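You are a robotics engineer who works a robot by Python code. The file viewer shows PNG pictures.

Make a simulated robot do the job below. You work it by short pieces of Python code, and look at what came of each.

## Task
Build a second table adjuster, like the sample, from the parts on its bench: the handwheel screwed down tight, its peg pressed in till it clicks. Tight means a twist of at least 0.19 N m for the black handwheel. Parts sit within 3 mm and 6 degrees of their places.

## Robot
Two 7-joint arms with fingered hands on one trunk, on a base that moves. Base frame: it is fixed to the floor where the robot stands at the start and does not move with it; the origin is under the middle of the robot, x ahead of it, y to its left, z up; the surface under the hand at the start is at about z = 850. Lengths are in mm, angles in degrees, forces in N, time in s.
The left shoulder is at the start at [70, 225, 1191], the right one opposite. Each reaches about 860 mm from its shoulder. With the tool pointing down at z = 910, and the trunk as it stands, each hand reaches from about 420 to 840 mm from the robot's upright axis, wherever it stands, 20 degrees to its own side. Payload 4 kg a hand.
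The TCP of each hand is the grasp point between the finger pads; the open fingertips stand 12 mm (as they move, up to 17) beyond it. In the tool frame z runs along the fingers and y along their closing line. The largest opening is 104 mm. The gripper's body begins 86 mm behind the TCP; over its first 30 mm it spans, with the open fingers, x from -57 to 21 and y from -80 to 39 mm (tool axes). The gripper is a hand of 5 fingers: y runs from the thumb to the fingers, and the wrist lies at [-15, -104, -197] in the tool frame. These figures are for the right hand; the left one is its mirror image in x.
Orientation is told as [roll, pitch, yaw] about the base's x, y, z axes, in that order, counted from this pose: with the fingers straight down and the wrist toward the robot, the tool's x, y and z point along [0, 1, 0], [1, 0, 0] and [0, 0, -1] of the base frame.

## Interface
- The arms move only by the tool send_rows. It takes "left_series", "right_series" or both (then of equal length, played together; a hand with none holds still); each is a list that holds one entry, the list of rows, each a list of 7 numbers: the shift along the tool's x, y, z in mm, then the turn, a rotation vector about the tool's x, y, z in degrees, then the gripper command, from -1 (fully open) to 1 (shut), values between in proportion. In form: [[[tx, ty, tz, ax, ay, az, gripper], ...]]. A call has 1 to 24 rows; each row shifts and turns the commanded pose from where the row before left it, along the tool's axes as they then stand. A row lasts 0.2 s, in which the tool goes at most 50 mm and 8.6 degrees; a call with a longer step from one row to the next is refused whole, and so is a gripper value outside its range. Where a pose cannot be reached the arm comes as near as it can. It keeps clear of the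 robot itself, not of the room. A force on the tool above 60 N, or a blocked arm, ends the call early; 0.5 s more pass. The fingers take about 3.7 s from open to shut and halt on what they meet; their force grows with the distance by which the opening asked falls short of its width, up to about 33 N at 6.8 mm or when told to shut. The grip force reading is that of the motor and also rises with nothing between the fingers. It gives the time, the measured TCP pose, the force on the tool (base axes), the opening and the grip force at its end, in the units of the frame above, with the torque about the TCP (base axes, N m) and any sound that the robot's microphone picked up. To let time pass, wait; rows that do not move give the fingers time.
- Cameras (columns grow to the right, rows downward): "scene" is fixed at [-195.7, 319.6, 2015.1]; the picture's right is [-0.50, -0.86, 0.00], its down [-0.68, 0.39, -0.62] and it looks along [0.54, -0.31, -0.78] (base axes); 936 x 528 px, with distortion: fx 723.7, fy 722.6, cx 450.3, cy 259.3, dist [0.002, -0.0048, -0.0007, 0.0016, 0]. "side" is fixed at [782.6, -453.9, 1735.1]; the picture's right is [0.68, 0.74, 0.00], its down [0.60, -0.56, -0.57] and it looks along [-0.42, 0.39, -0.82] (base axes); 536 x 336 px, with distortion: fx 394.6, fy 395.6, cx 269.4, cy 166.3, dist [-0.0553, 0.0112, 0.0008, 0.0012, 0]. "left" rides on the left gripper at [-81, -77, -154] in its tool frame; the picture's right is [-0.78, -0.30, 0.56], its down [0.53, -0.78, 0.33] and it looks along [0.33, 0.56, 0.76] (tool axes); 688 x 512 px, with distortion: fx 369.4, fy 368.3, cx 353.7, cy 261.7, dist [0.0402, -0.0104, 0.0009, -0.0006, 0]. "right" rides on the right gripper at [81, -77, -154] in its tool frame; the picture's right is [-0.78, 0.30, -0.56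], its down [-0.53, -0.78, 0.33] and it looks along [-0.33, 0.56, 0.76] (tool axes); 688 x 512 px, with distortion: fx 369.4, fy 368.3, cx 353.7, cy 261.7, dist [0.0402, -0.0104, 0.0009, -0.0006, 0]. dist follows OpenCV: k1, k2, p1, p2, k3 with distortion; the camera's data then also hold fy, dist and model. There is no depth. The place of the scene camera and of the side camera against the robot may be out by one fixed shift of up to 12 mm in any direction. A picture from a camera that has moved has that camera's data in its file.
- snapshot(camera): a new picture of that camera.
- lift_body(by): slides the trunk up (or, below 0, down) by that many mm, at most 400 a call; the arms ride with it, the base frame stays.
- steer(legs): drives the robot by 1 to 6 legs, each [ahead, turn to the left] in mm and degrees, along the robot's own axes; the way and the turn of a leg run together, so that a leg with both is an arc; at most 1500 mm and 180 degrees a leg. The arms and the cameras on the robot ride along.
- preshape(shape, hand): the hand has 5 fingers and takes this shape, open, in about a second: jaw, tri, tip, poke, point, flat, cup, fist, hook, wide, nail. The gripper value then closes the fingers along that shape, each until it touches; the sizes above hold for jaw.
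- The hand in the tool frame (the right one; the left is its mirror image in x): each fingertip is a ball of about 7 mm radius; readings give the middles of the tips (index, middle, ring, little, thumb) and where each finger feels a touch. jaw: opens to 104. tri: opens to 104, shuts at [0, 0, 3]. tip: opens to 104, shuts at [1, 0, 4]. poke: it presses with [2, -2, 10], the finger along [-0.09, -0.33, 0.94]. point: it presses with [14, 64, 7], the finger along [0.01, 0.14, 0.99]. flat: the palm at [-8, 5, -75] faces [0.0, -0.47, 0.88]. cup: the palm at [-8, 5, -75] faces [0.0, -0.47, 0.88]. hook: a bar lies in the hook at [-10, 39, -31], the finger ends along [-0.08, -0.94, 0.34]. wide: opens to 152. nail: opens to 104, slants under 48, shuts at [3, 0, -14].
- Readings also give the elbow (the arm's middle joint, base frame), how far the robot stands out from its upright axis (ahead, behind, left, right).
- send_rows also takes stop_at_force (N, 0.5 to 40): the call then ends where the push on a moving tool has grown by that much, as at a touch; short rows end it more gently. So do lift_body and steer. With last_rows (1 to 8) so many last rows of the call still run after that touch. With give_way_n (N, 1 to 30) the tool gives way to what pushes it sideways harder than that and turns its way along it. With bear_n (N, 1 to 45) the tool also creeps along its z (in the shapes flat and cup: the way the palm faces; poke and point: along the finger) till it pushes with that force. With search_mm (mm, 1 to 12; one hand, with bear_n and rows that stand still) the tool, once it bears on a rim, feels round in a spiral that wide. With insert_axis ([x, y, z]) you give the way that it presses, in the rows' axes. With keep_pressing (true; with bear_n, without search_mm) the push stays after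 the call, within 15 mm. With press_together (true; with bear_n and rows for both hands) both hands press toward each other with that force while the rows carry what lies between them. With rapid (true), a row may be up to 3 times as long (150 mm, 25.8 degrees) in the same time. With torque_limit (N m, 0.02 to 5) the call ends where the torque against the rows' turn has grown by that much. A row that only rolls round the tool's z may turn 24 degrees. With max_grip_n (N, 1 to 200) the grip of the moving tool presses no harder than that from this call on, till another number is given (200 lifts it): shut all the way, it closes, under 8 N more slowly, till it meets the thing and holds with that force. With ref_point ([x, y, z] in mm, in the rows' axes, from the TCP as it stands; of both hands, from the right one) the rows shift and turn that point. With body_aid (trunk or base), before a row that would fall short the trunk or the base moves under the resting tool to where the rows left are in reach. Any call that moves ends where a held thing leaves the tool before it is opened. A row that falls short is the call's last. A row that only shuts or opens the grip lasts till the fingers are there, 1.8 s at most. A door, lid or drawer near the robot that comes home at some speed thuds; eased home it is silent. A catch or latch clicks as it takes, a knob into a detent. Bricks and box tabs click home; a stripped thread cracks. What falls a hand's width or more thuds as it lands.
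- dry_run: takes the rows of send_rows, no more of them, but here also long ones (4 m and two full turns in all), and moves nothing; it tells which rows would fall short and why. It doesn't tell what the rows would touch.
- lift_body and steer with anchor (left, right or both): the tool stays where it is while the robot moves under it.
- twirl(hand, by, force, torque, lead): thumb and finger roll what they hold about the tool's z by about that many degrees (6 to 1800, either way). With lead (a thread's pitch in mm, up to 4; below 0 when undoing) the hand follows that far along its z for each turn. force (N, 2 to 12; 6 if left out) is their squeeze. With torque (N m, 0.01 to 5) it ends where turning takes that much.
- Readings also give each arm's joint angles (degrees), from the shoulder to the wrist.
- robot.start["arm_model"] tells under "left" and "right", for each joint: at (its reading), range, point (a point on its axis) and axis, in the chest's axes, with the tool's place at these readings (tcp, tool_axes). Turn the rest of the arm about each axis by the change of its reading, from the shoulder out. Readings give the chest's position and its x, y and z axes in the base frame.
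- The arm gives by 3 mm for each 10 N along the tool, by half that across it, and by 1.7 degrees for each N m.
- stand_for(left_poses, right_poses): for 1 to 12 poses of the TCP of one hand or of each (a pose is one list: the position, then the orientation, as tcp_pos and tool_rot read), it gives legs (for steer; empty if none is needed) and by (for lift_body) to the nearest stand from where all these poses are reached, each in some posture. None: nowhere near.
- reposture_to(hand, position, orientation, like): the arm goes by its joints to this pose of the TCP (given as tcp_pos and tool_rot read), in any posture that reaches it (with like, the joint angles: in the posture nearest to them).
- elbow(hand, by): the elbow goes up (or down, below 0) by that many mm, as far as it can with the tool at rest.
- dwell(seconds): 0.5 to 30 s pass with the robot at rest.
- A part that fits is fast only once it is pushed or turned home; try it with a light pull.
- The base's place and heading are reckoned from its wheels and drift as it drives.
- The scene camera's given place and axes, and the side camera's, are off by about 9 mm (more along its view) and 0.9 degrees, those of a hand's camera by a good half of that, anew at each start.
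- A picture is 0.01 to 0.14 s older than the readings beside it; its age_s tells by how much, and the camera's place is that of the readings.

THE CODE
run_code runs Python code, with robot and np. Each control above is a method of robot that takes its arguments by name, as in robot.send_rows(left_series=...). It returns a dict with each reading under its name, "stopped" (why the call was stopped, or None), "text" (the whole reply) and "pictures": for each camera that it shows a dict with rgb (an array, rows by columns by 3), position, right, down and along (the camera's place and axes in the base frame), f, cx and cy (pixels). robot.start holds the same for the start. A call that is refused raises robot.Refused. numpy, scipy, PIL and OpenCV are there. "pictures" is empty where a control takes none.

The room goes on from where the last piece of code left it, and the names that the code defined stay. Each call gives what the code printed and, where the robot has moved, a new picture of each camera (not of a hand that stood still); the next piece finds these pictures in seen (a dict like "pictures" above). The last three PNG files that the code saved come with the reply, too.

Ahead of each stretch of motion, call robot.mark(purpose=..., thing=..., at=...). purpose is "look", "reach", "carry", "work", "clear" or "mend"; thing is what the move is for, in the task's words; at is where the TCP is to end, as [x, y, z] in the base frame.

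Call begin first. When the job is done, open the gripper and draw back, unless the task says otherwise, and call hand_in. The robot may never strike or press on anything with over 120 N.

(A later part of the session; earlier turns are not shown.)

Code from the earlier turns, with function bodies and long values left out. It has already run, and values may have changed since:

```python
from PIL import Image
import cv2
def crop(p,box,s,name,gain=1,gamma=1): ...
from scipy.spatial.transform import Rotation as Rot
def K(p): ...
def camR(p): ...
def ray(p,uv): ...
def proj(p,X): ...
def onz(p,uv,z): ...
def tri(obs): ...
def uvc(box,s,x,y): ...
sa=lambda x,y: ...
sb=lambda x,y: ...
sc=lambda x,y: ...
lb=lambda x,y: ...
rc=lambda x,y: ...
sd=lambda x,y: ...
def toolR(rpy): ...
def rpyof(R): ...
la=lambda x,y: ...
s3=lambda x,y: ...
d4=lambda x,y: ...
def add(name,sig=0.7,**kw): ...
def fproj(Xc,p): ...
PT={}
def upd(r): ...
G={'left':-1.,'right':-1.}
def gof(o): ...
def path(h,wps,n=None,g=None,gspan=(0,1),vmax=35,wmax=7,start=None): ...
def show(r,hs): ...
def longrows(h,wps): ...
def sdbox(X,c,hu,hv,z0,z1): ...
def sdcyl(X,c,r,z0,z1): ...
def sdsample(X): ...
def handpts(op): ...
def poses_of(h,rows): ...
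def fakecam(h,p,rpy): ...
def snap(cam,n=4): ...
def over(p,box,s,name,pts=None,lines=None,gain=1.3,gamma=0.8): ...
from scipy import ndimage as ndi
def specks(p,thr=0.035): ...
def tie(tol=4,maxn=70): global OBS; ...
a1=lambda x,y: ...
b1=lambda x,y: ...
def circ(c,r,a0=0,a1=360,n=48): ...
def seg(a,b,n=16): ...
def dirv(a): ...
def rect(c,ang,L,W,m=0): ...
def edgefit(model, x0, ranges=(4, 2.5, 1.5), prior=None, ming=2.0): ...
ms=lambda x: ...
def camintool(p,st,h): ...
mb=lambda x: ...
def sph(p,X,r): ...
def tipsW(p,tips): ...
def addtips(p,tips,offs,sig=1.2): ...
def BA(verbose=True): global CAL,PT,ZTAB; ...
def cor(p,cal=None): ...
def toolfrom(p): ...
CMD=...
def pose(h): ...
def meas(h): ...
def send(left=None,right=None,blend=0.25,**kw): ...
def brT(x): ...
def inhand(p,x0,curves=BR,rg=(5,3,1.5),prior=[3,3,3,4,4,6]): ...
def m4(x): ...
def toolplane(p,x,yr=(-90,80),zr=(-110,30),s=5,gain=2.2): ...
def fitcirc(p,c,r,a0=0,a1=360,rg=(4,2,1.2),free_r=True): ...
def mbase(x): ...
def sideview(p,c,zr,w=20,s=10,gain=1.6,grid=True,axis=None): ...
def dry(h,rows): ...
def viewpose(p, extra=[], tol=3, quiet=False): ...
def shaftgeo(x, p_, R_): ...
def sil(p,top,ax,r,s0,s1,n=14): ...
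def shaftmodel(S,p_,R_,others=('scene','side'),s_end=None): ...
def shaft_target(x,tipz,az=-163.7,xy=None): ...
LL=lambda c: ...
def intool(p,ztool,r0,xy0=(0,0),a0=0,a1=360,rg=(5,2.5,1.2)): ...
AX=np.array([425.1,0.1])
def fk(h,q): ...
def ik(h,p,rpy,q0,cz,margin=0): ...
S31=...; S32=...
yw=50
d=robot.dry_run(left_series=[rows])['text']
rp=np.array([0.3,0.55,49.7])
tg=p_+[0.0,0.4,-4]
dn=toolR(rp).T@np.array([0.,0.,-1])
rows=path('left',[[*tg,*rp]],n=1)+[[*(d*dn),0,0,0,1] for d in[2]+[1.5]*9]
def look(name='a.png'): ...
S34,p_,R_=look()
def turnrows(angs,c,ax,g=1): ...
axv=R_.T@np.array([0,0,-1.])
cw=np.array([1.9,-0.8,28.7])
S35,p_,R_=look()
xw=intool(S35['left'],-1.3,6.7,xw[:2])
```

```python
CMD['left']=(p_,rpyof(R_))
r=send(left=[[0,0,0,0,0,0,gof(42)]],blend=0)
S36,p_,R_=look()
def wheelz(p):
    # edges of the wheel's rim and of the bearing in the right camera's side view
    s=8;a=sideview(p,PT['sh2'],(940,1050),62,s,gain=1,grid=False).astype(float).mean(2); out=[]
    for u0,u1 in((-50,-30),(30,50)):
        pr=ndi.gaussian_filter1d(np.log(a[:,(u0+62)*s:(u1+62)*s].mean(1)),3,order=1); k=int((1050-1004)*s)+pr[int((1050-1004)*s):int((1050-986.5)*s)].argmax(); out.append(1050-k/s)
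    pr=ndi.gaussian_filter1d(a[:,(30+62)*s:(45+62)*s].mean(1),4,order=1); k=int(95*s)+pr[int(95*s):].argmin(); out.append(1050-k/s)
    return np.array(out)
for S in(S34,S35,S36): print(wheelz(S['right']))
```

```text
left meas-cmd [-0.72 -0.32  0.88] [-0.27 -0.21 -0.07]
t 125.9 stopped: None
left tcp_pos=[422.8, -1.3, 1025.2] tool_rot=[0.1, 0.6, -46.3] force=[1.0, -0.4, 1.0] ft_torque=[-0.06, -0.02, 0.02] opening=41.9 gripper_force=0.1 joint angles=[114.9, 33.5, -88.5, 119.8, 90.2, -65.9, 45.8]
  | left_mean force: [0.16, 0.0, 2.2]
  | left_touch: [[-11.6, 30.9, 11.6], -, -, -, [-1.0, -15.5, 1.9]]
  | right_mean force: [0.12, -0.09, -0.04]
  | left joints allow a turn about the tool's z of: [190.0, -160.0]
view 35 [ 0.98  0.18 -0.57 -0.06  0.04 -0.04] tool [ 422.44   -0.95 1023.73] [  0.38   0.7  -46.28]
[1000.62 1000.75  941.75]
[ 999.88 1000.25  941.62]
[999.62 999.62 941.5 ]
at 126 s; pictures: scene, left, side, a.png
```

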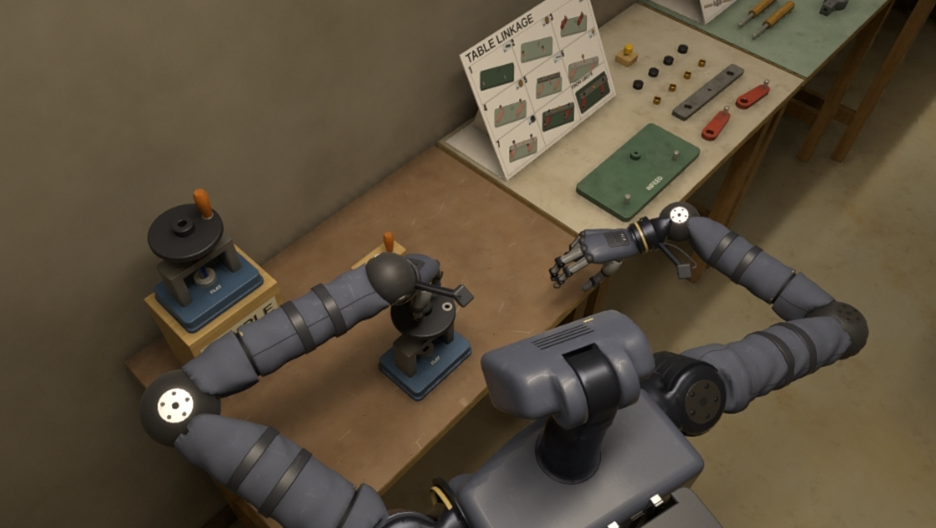

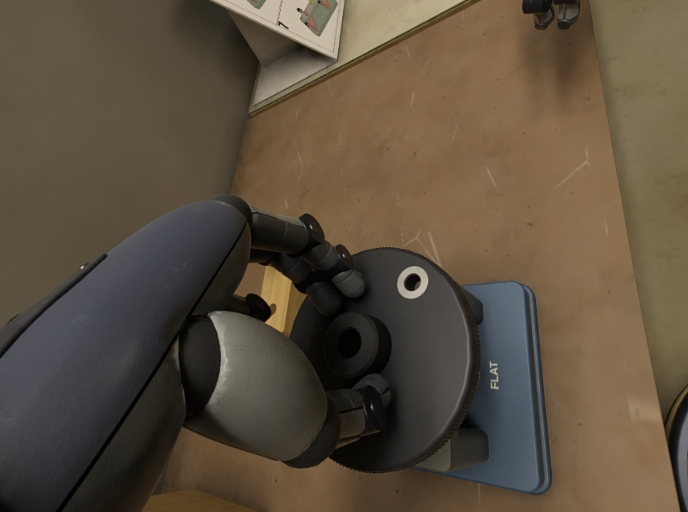

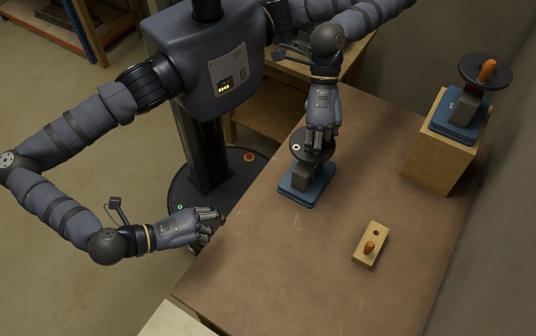

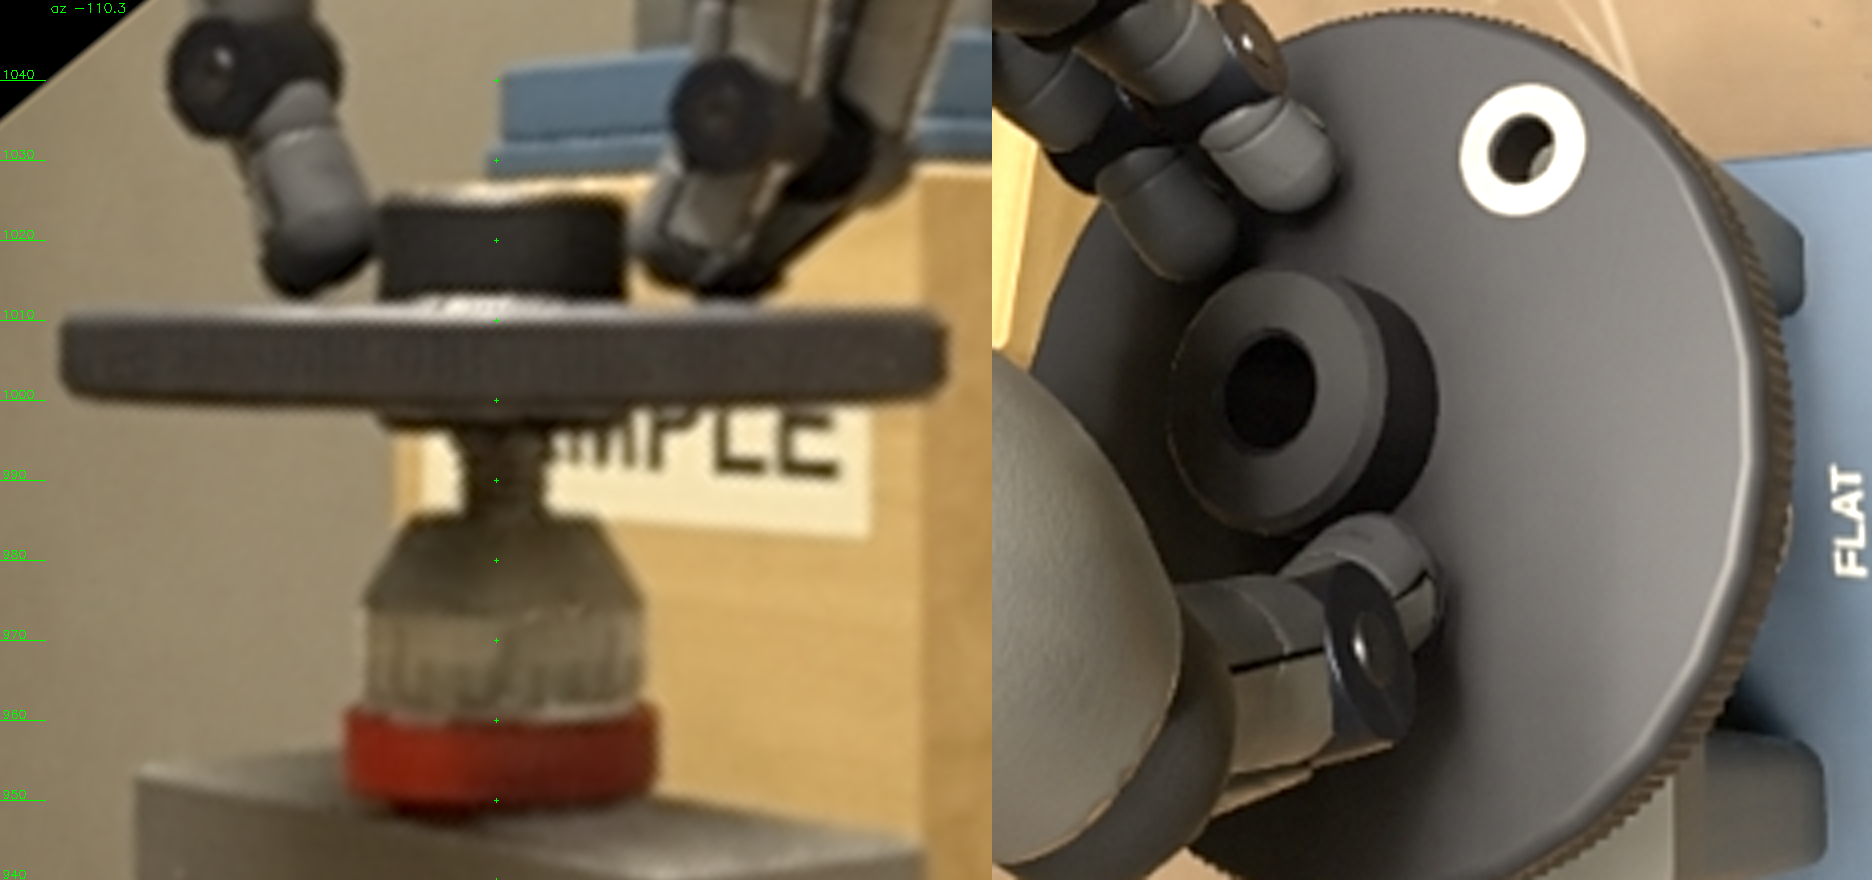

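```python
CMD['left']=(p_,rpyof(R_))
def pegang(p,zd):
    # the bright ring round the peg's hole on the disc at height zd
    q=cor(p); best=[]
    for a in np.arange(0,360,1.):
        C=circ(np.r_[AX,zd]+41*dirv(a),6.5,n=24); uv=fproj((C-q['position'])@camR(q),q).astype(np.float32)
        best.append(np.percentile(cv2.remap(p['f32'].mean(2).astype(np.float32),uv[None,:,0],uv[None,:,1],cv2.INTER_LINEAR),35))
    return int(np.argmax(best)),round(float(np.max(best)))
print(pegang(S36['left'],1011.5))
r=send(left=path('left',[[425.5,0.6,1025.3,0,0,-46]],n=2))
r=upd(robot.preshape(shape='tip',hand='left')); G['left']=-1; show(r,['left']); print(r['left_fingertips'])
S37,p_,R_=look('b.png'); print(pegang(S37['left'],1011.5),wheelz(S37['right'])); xw=intool(S37['left'],0,6.7,(0,0))
```

```text
(246, 153)
left meas-cmd [ 0.3  0.2 -0.9] [-0.1  0.  -0.2]
t 126.8 stopped: None
left tcp_pos=[425.8, 0.8, 1024.4] tool_rot=[-0.1, 0.0, -46.2] force=[-0.5, 1.3, 1.5] ft_torque=[0.05, 0.02, -0.04] opening=43.1 gripper_force=0.1 joint angles=[114.5, 34.3, -88.4, 119.9, 90.0, -65.4, 45.3]
  | left_touch: [-, -, -, -, [-4.4, -33.7, 12.3]]
  | left joints allow a turn about the tool's z of: [190.0, -160.0]
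t 127.7 stopped: None
left tcp_pos=[426.0, 0.4, 1025.1] tool_rot=[-0.1, 0.0, -46.2] force=[-0.8, 0.6, -0.1] ft_torque=[-0.01, 0.01, -0.01] opening=94.9 gripper_force=0.1 joint angles=[114.4, 34.3, -88.5, 119.9, 89.8, -65.3, 45.4]
[[-0.9, 55.0, 3.5], [8.8, -3.1, -43.4], [23.8, -7.1, -55.8], [36.1, -8.5, -61.7], [-0.6, -59.0, 2.4]]
view 28 [ 1.19 -0.17 -0.25 -0.05  0.09  0.01] tool [ 425.8     0.95 1023.43] [ -0.02   0.1  -46.25]
(250, 157) [999.5  999.88 941.5 ]
fit [-0.79  0.67  6.84] mad 0.1 n 43
at 129 s; pictures: scene, left, side, b.png
```

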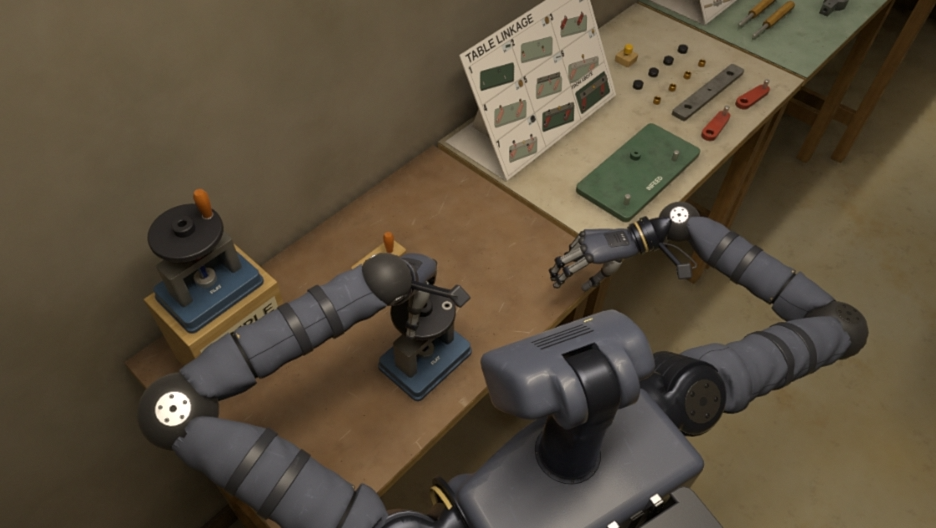

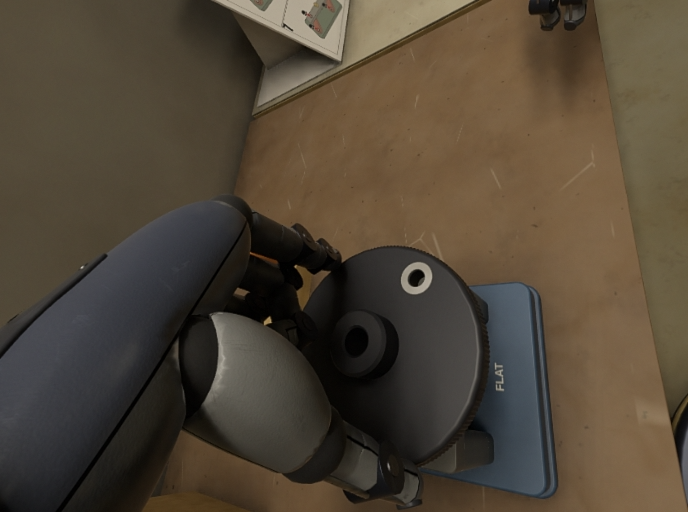

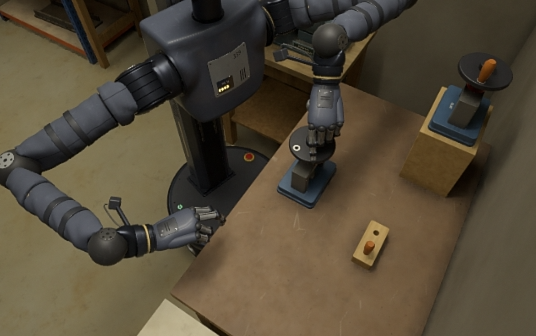

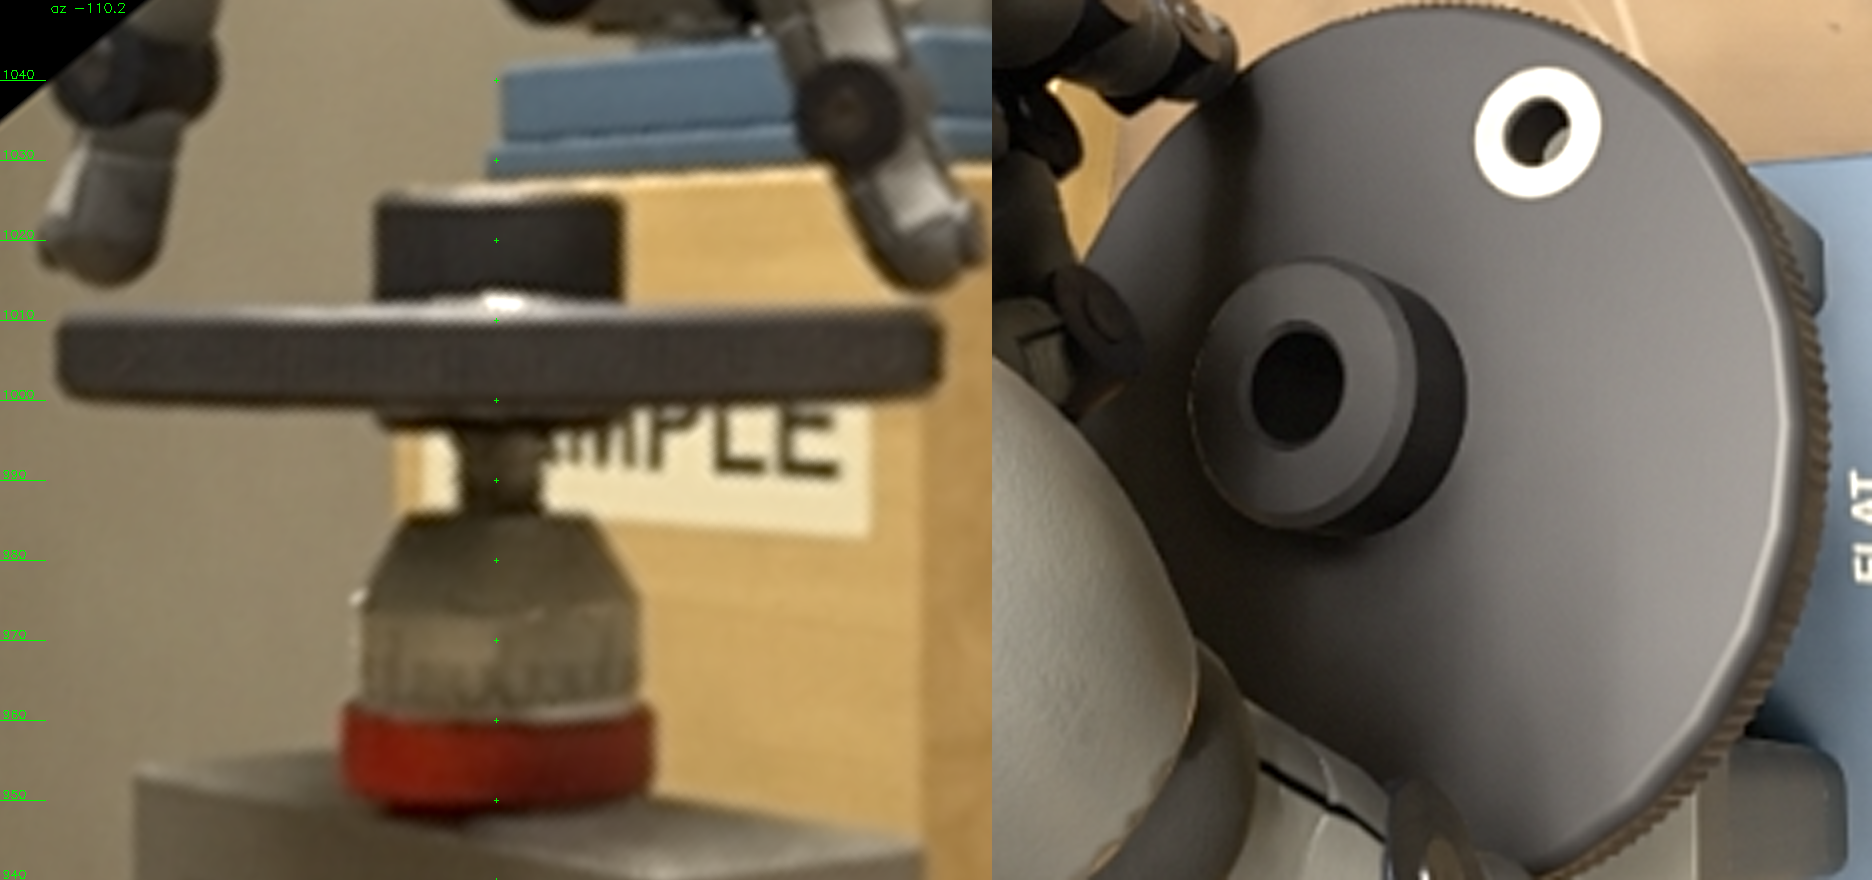

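```python
CMD['left']=(p_,rpyof(R_))
r=send(left=[[0,0,-1.5,0,0,0,gof(44)]],blend=0)
r=upd(robot.twirl(hand='left',by=180,force=6,lead=2)); show(r,['left']); print(r['left_fingertips'])
S38,p_,R_=look('b.png'); print(pegang(S38['left'],1010.5),wheelz(S38['right']))
```

```text
left meas-cmd [1.09 0.45 1.67] [-0.08 -0.1   0.05]
t 131.2 stopped: None
left tcp_pos=[426.9, 1.4, 1026.6] tool_rot=[-0.1, 0.0, -46.2] force=[-0.1, 0.2, 0.3] ft_torque=[0.03, 0.0, -0.05] opening=66.6 gripper_force=0.2 joint angles=[114.5, 34.2, -88.3, 119.7, 90.1, -65.5, 45.2]
  | left joints allow a turn about the tool's z of: [190.0, -160.0]
t 146.8 stopped: None
left tcp_pos=[426.5, -0.9, 1025.5] tool_rot=[-0.1, 0.0, -46.2] force=[-0.3, 0.9, -1.0] ft_torque=[0.0, -0.03, 0.01] opening=37.9 gripper_force=0.1 joint angles=[114.4, 34.2, -88.4, 119.8, 89.9, -65.4, 45.3]
  | left_mean force: [0.32, -0.06, -0.1]
  | right_mean force: [0.06, -0.09, 0.04]
  | fingers rolled: 178.0
  | strokes: 6
[[-1.0, 23.6, 4.0], [8.3, -2.7, -50.4], [25.3, -5.7, -58.9], [36.8, -6.9, -65.0], [0.8, -27.6, 2.1]]
view 35 [-0.21 -0.72 -0.65 -0.07 -0.03 -0.05] tool [ 425.88    0.7  1024.43] [  0.02   0.04 -46.25]
(190, 71) [998.5  998.88 941.5 ]
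at 147 s; pictures: scene, left, side, b.png
```

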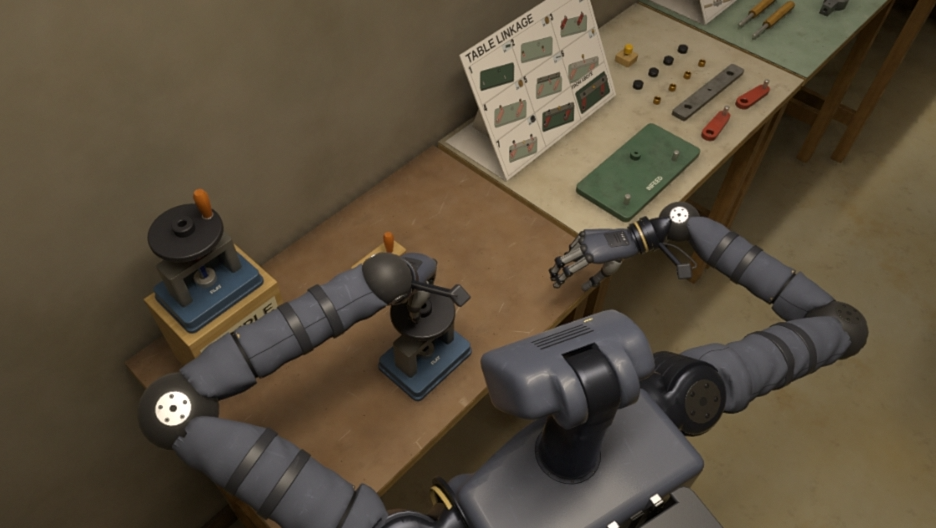

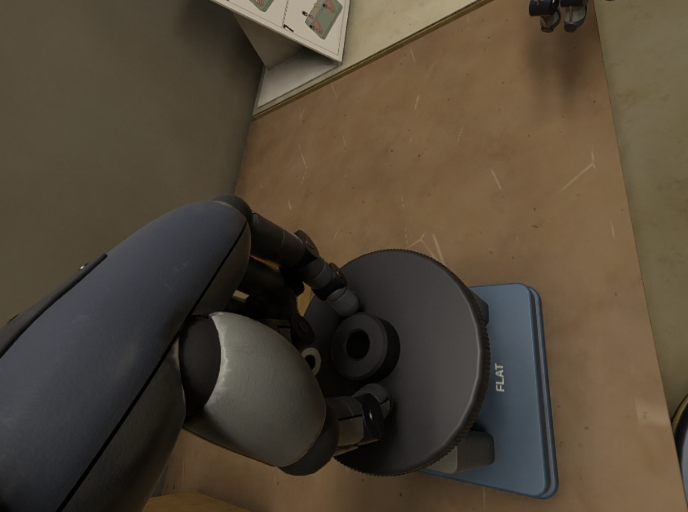

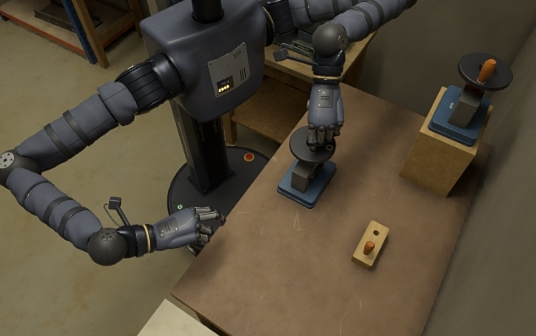

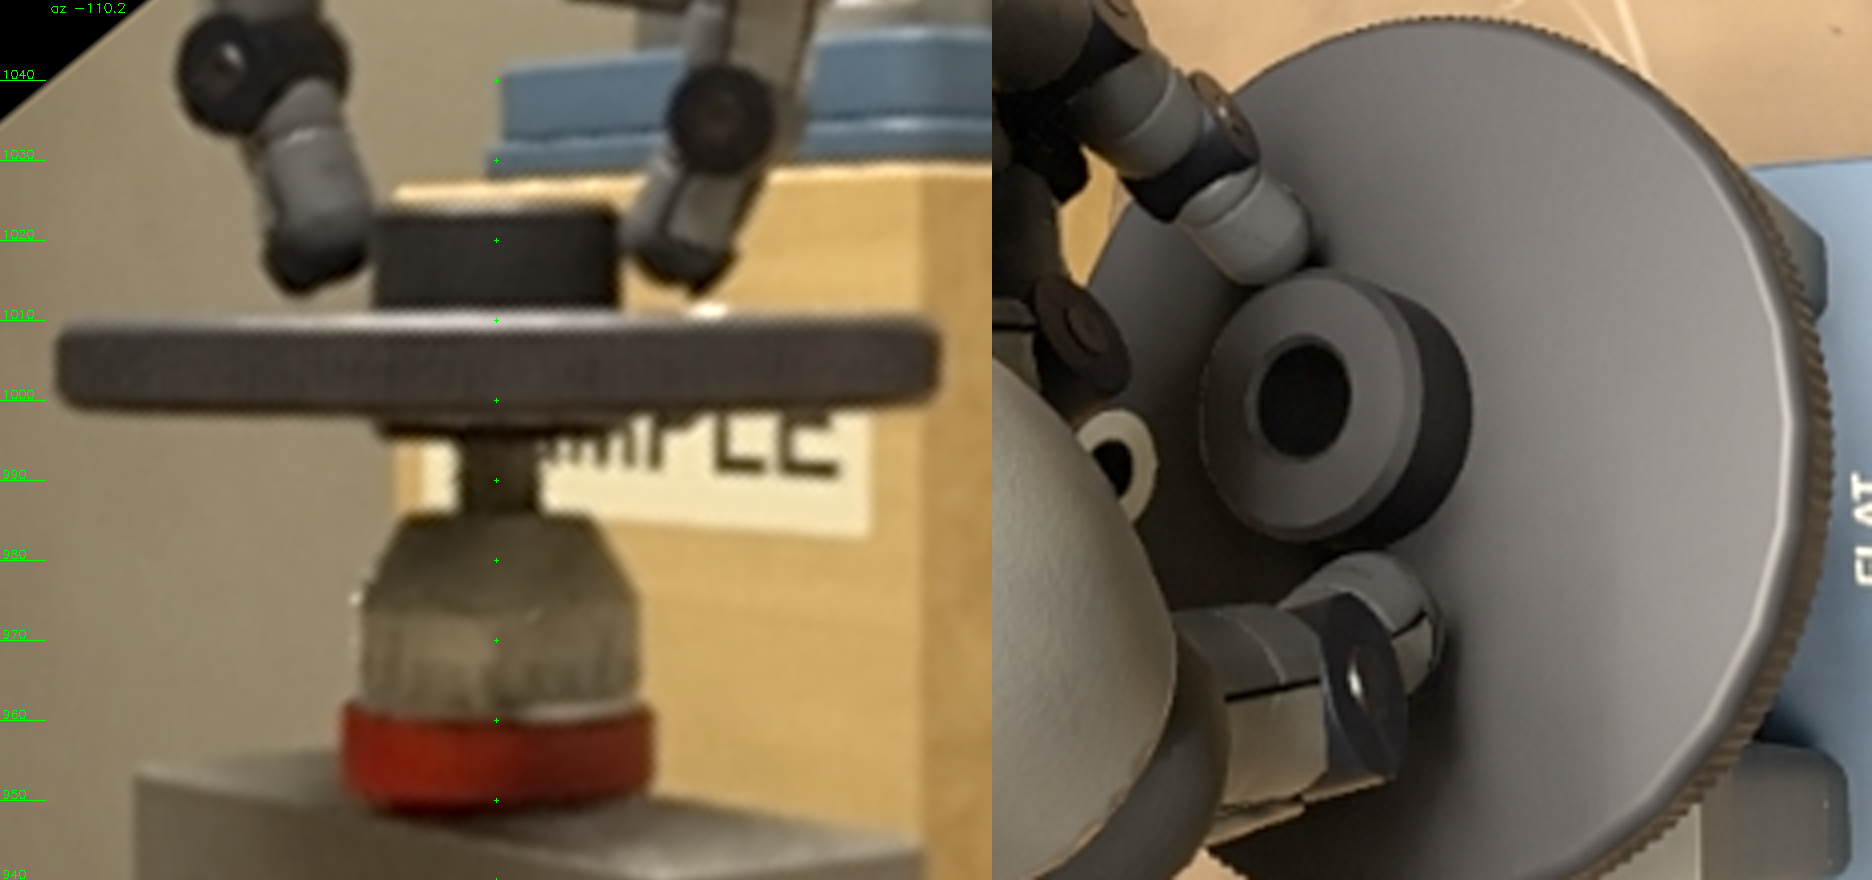

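```python
r=upd(robot.twirl(hand='left',by=880,force=6,lead=2.2)); show(r,['left']); print(r['left_fingertips'])
S39,p_,R_=look('b.png'); print(pegang(S39['left'],1005.5),wheelz(S39['right']))
```

```text
t 198.8 stopped: None
left tcp_pos=[425.8, 0.4, 1019.6] tool_rot=[-0.1, 0.0, -46.2] force=[0.4, -0.3, -0.1] ft_torque=[0.02, 0.0, 0.0] opening=36.3 gripper_force=0.0 joint angles=[113.9, 34.2, -88.7, 120.2, 89.0, -65.1, 45.8]
  | left_mean force: [0.08, -0.21, 0.15]
  | right_mean force: [0.16, -0.12, -0.03]
  | fingers rolled: 878.0
  | strokes: 25
[[-0.5, 24.2, 4.9], [8.6, -2.7, -50.9], [25.3, -5.7, -58.9], [36.8, -6.9, -65.0], [1.8, -26.9, 2.6]]
view 37 [-0.12 -0.29 -1.5  -0.03 -0.01  0.03] tool [ 425.84    0.46 1019.22] [  0.01   0.07 -46.25]
(349, 80) [991.75 992.   941.38]
at 199 s; pictures: scene, left, side, b.png
```

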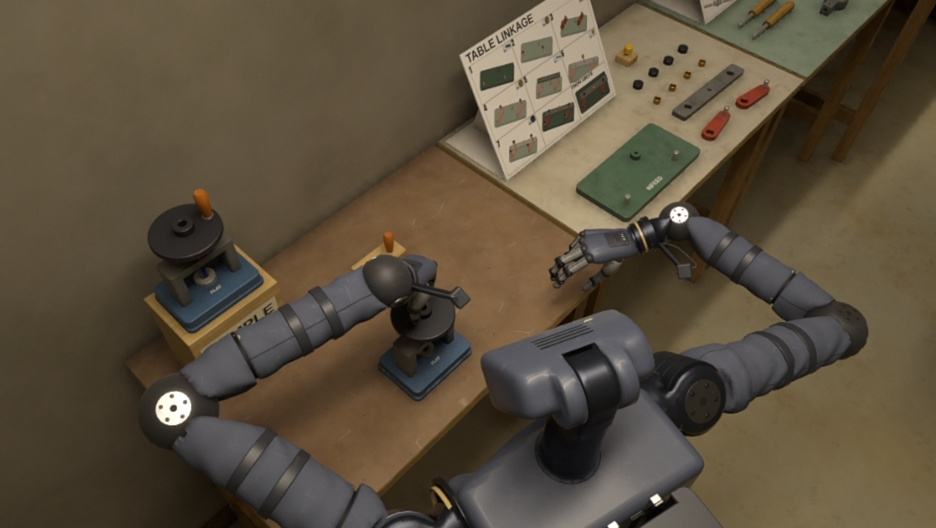

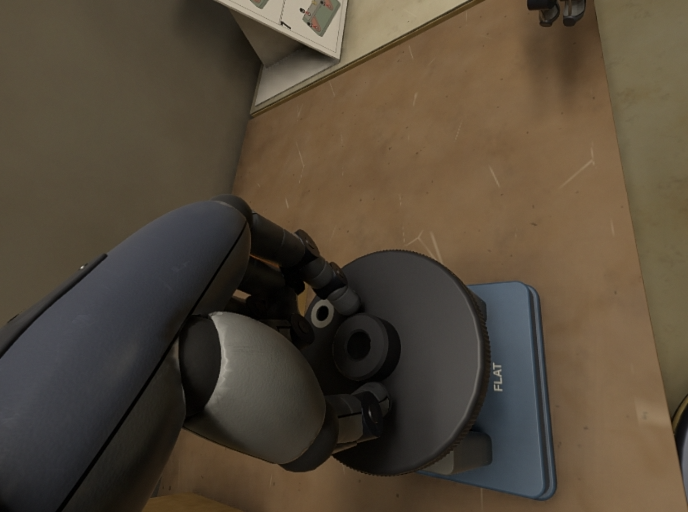

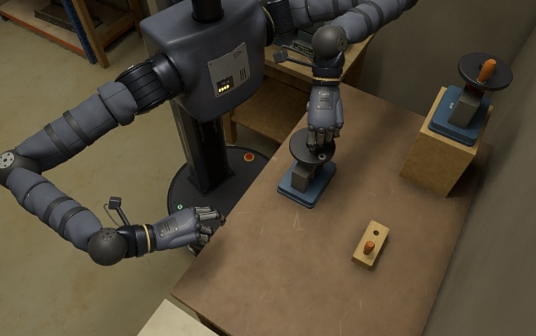

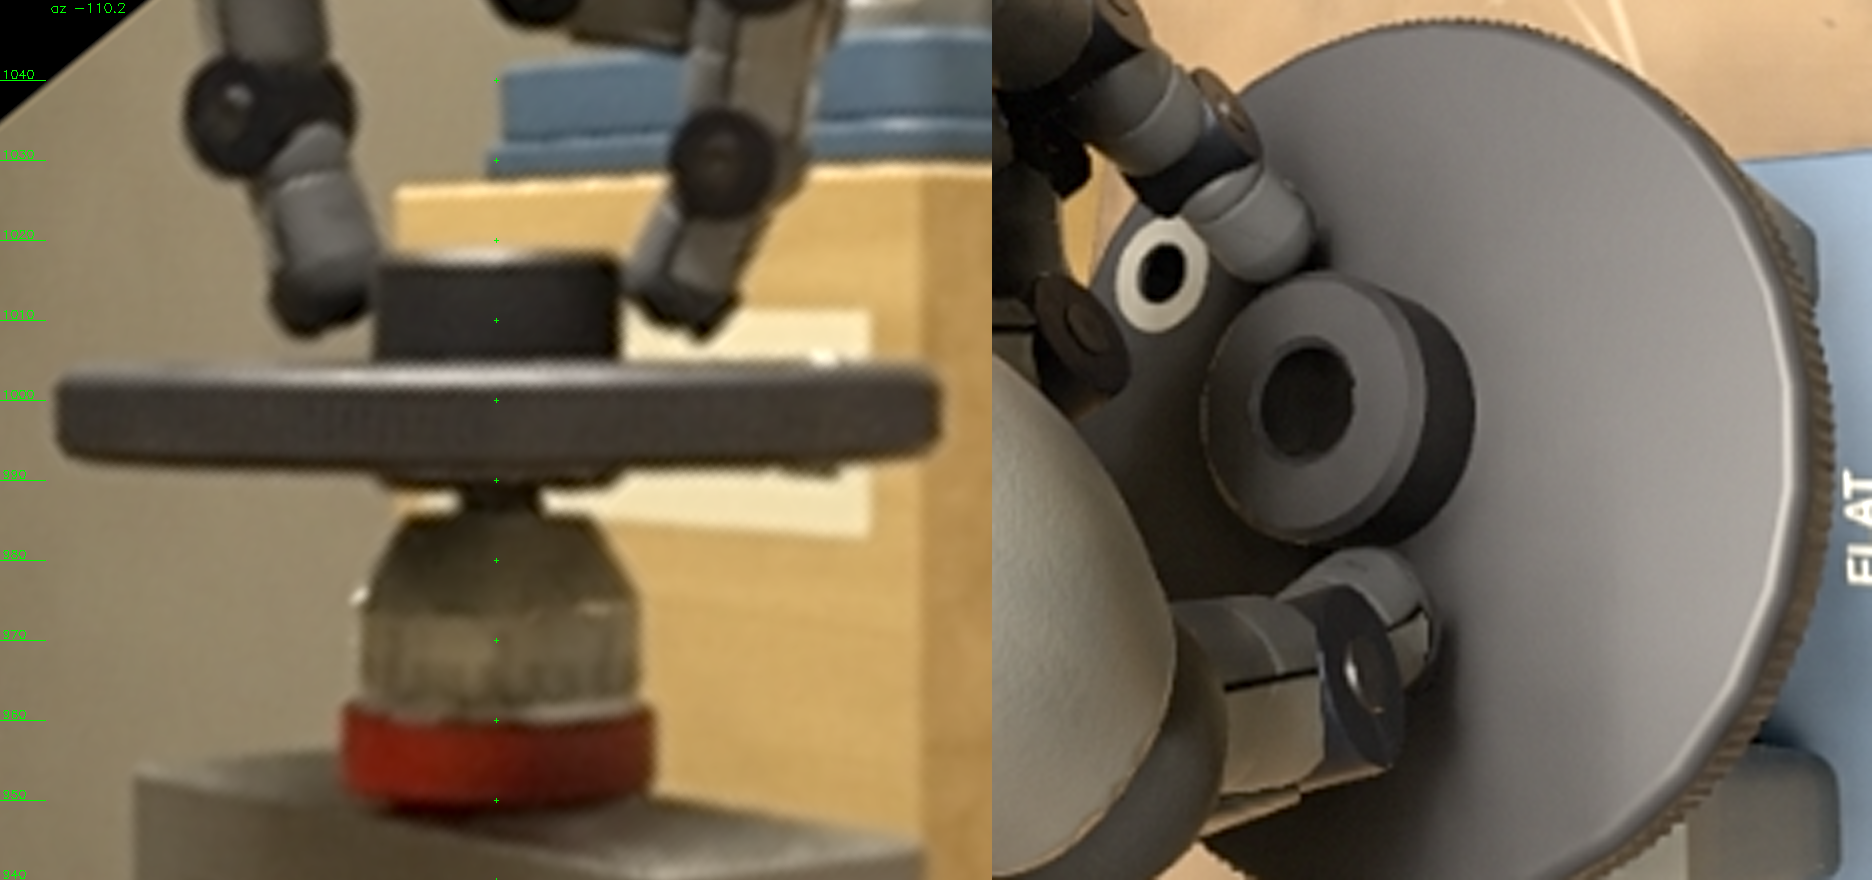

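```python
r=upd(robot.twirl(hand='left',by=560,force=7,lead=3.6,torque=0.1)); show(r,['left']); print(r['left_fingertips'])
S40,p_,R_=look('b.png'); print(pegang(S40['left'],1000.8),wheelz(S40['right']))
```

```text
t 217.8 stopped: the twist at the wrist rose to the torque asked for
left tcp_pos=[426.9, 0.4, 1018.0] tool_rot=[-0.1, 0.0, -46.1] force=[1.2, -0.5, 0.4] ft_torque=[-0.01, 0.01, -0.01] opening=29.4 gripper_force=0.1 joint angles=[113.7, 34.3, -88.9, 120.6, 88.4, -64.9, 46.3]
  | left_mean force: [0.16, 0.23, 0.08]
  | right_mean force: [-0.07, -0.06, -0.01]
  | fingers rolled: 316.0
  | strokes: 8
  | stopped: the twist at the wrist rose to the torque asked for
[[-5.7, 23.3, 4.0], [8.2, -2.4, -51.9], [25.3, -5.7, -58.9], [36.0, -7.6, -65.4], [6.5, -24.8, 3.5]]
view 39 [ 0.57 -0.12 -0.31 -0.03  0.07  0.07] tool [ 425.83    0.6  1016.18] [  0.01   0.07 -46.1 ]
(189, 69) [989.75 989.88 948.25]
at 218 s; pictures: scene, left, side, b.png
```

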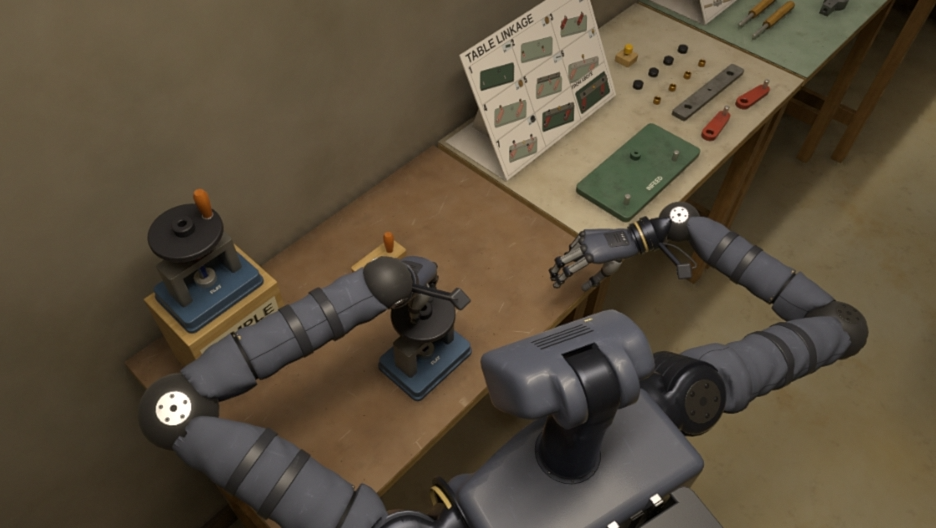

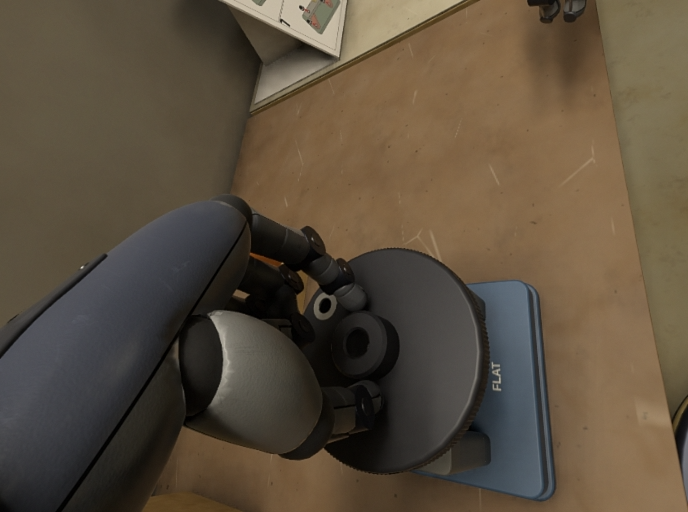

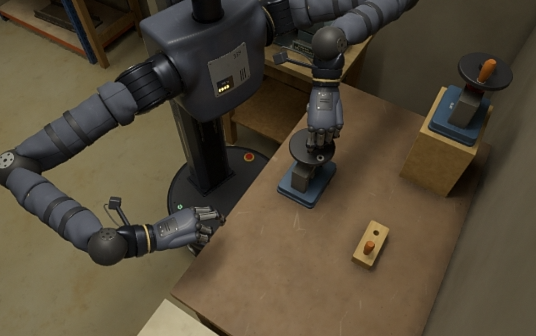

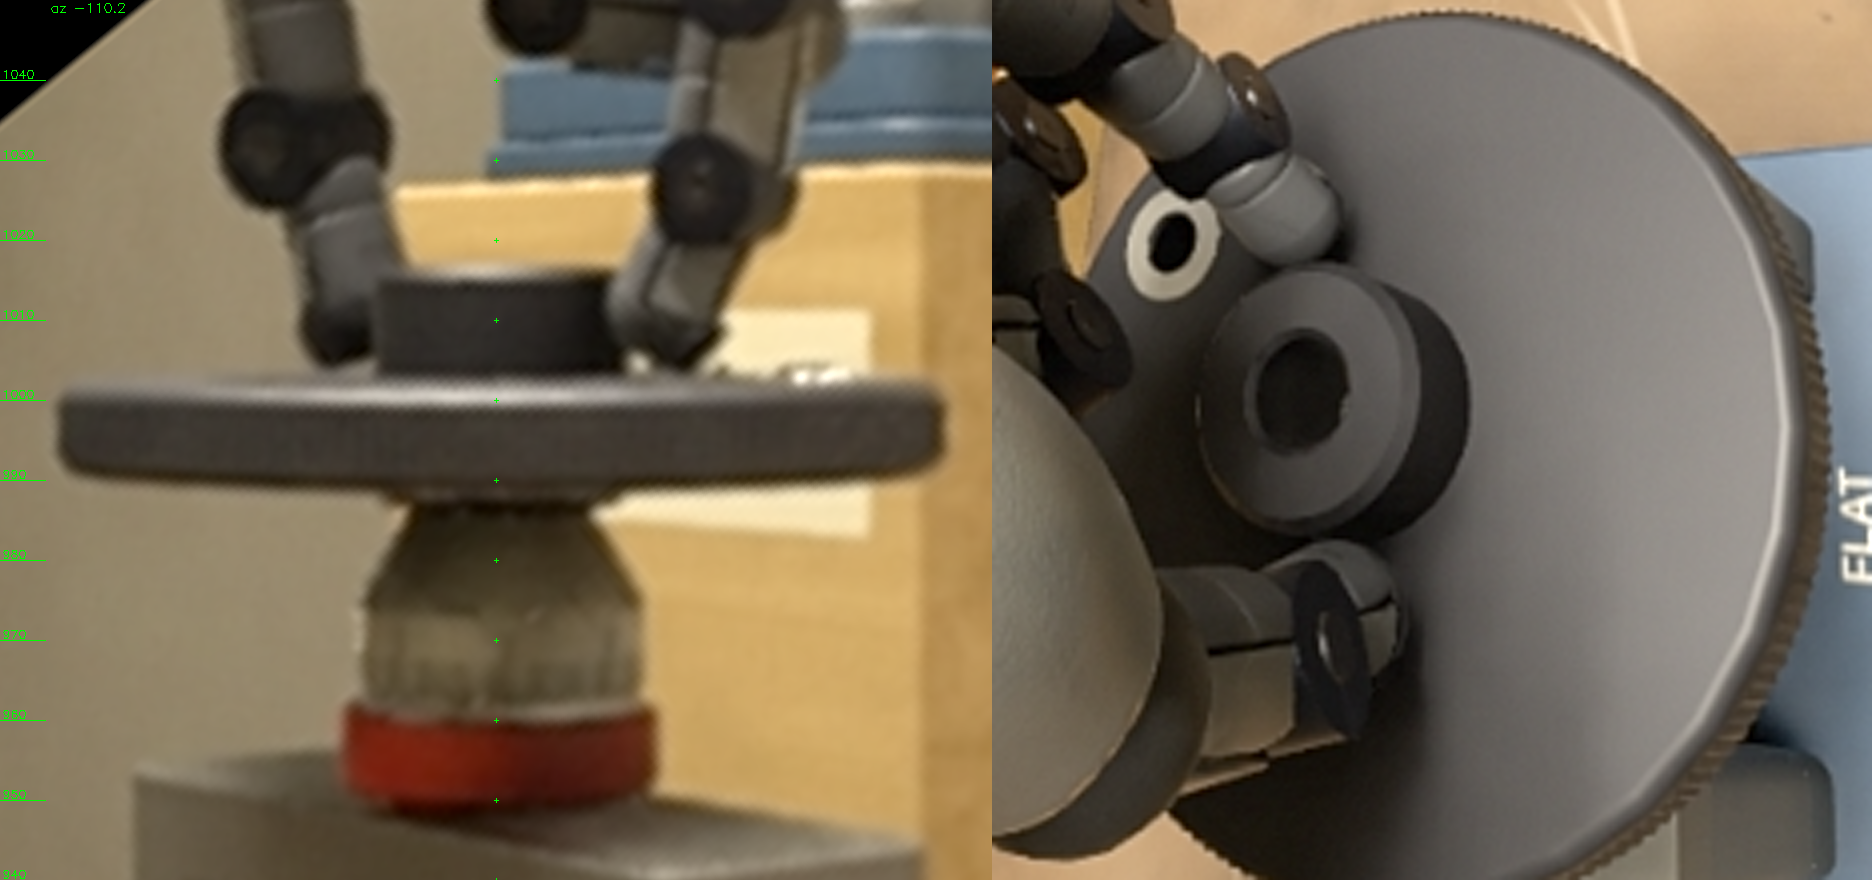

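```python
CMD['left']=(p_,rpyof(R_))
def pegfit(p,zd,a0,quiet=True):
    C,r_,uv=fitcirc(p,np.r_[AX,zd]+41*dirv(a0),4.3,rg=(2.5,1.5,1)); return C,np.degrees(np.arctan2(C[1]-AX[1],C[0]-AX[0])),np.linalg.norm(C[:2]-AX)
print(onz(cor(S40['left']),uvc((280,245),4,1172-992,242),1002))
r=send(left=[[0,0,0,0,0,0,1]],max_grip_n=28,blend=0); print(r['left_fingertips'])
r=send(left=[[0,0,0,0,0,2,1]]*20,torque_limit=0.27); print(r['left_fingertips'])
S41,p_,R_=look('b.png'); print(wheelz(S41['right']))
```

```text
[ 464.87  -13.2  1002.  ]
left meas-cmd [0.87 0.3  1.42] [-0.01 -0.07 -0.  ]
t 218.9 stopped: None
left tcp_pos=[426.7, 0.9, 1017.6] tool_rot=[0.0, 0.0, -46.1] force=[-0.3, 1.7, 0.7] ft_torque=[0.01, -0.03, -0.04] opening=22.1 gripper_force=28.1 joint angles=[113.6, 34.3, -89.0, 120.7, 88.3, -64.9, 46.3]
  | left_mean force: [0.16, 0.58, -0.06]
  | left_touch: [[-1.9, 15.2, 4.5], -, -, -, [-0.1, -14.1, 3.0]]
  | right_mean force: [0.0, 0.06, 0.23]
  | left joints allow a turn about the tool's z of: [190.0, -160.0]
[[0.0, 20.0, 4.1], [8.2, -2.4, -51.9], [24.9, -7.4, -60.4], [35.9, -7.0, -66.4], [0.7, -19.3, 3.7]]
left meas-cmd [3.87 0.6  1.32] [-0.06 -0.46  0.7 ]
t 225.8 stopped: None
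left tcp_pos=[429.7, 1.2, 1017.5] tool_rot=[-0.1, -0.4, -85.4] force=[5.6, 1.2, -0.1] ft_torque=[-0.01, -0.03, 0.22] opening=21.8 gripper_force=28.4 joint angles=[102.9, 34.7, -81.0, 108.7, 111.5, -64.9, -9.7]
  | left_touch: [[-2.5, 16.2, 4.5], -, -, -, [-0.2, -13.4, 2.7]]
  | left joints allow a turn about the tool's z of: [150.0, -200.0]
[[0.0, 20.0, 4.1], [7.8, -2.3, -58.1], [24.3, -3.4, -66.5], [37.0, -5.9, -70.0], [0.7, -19.8, 2.9]]
view 18 [-0.61  0.32 -0.71 -0.01 -0.    0.03] tool [ 429.08    1.54 1015.77] [  0.18  -0.26 -85.42]
[989.88 990.   941.38]
at 226 s; pictures: scene, left, side, b.png
```

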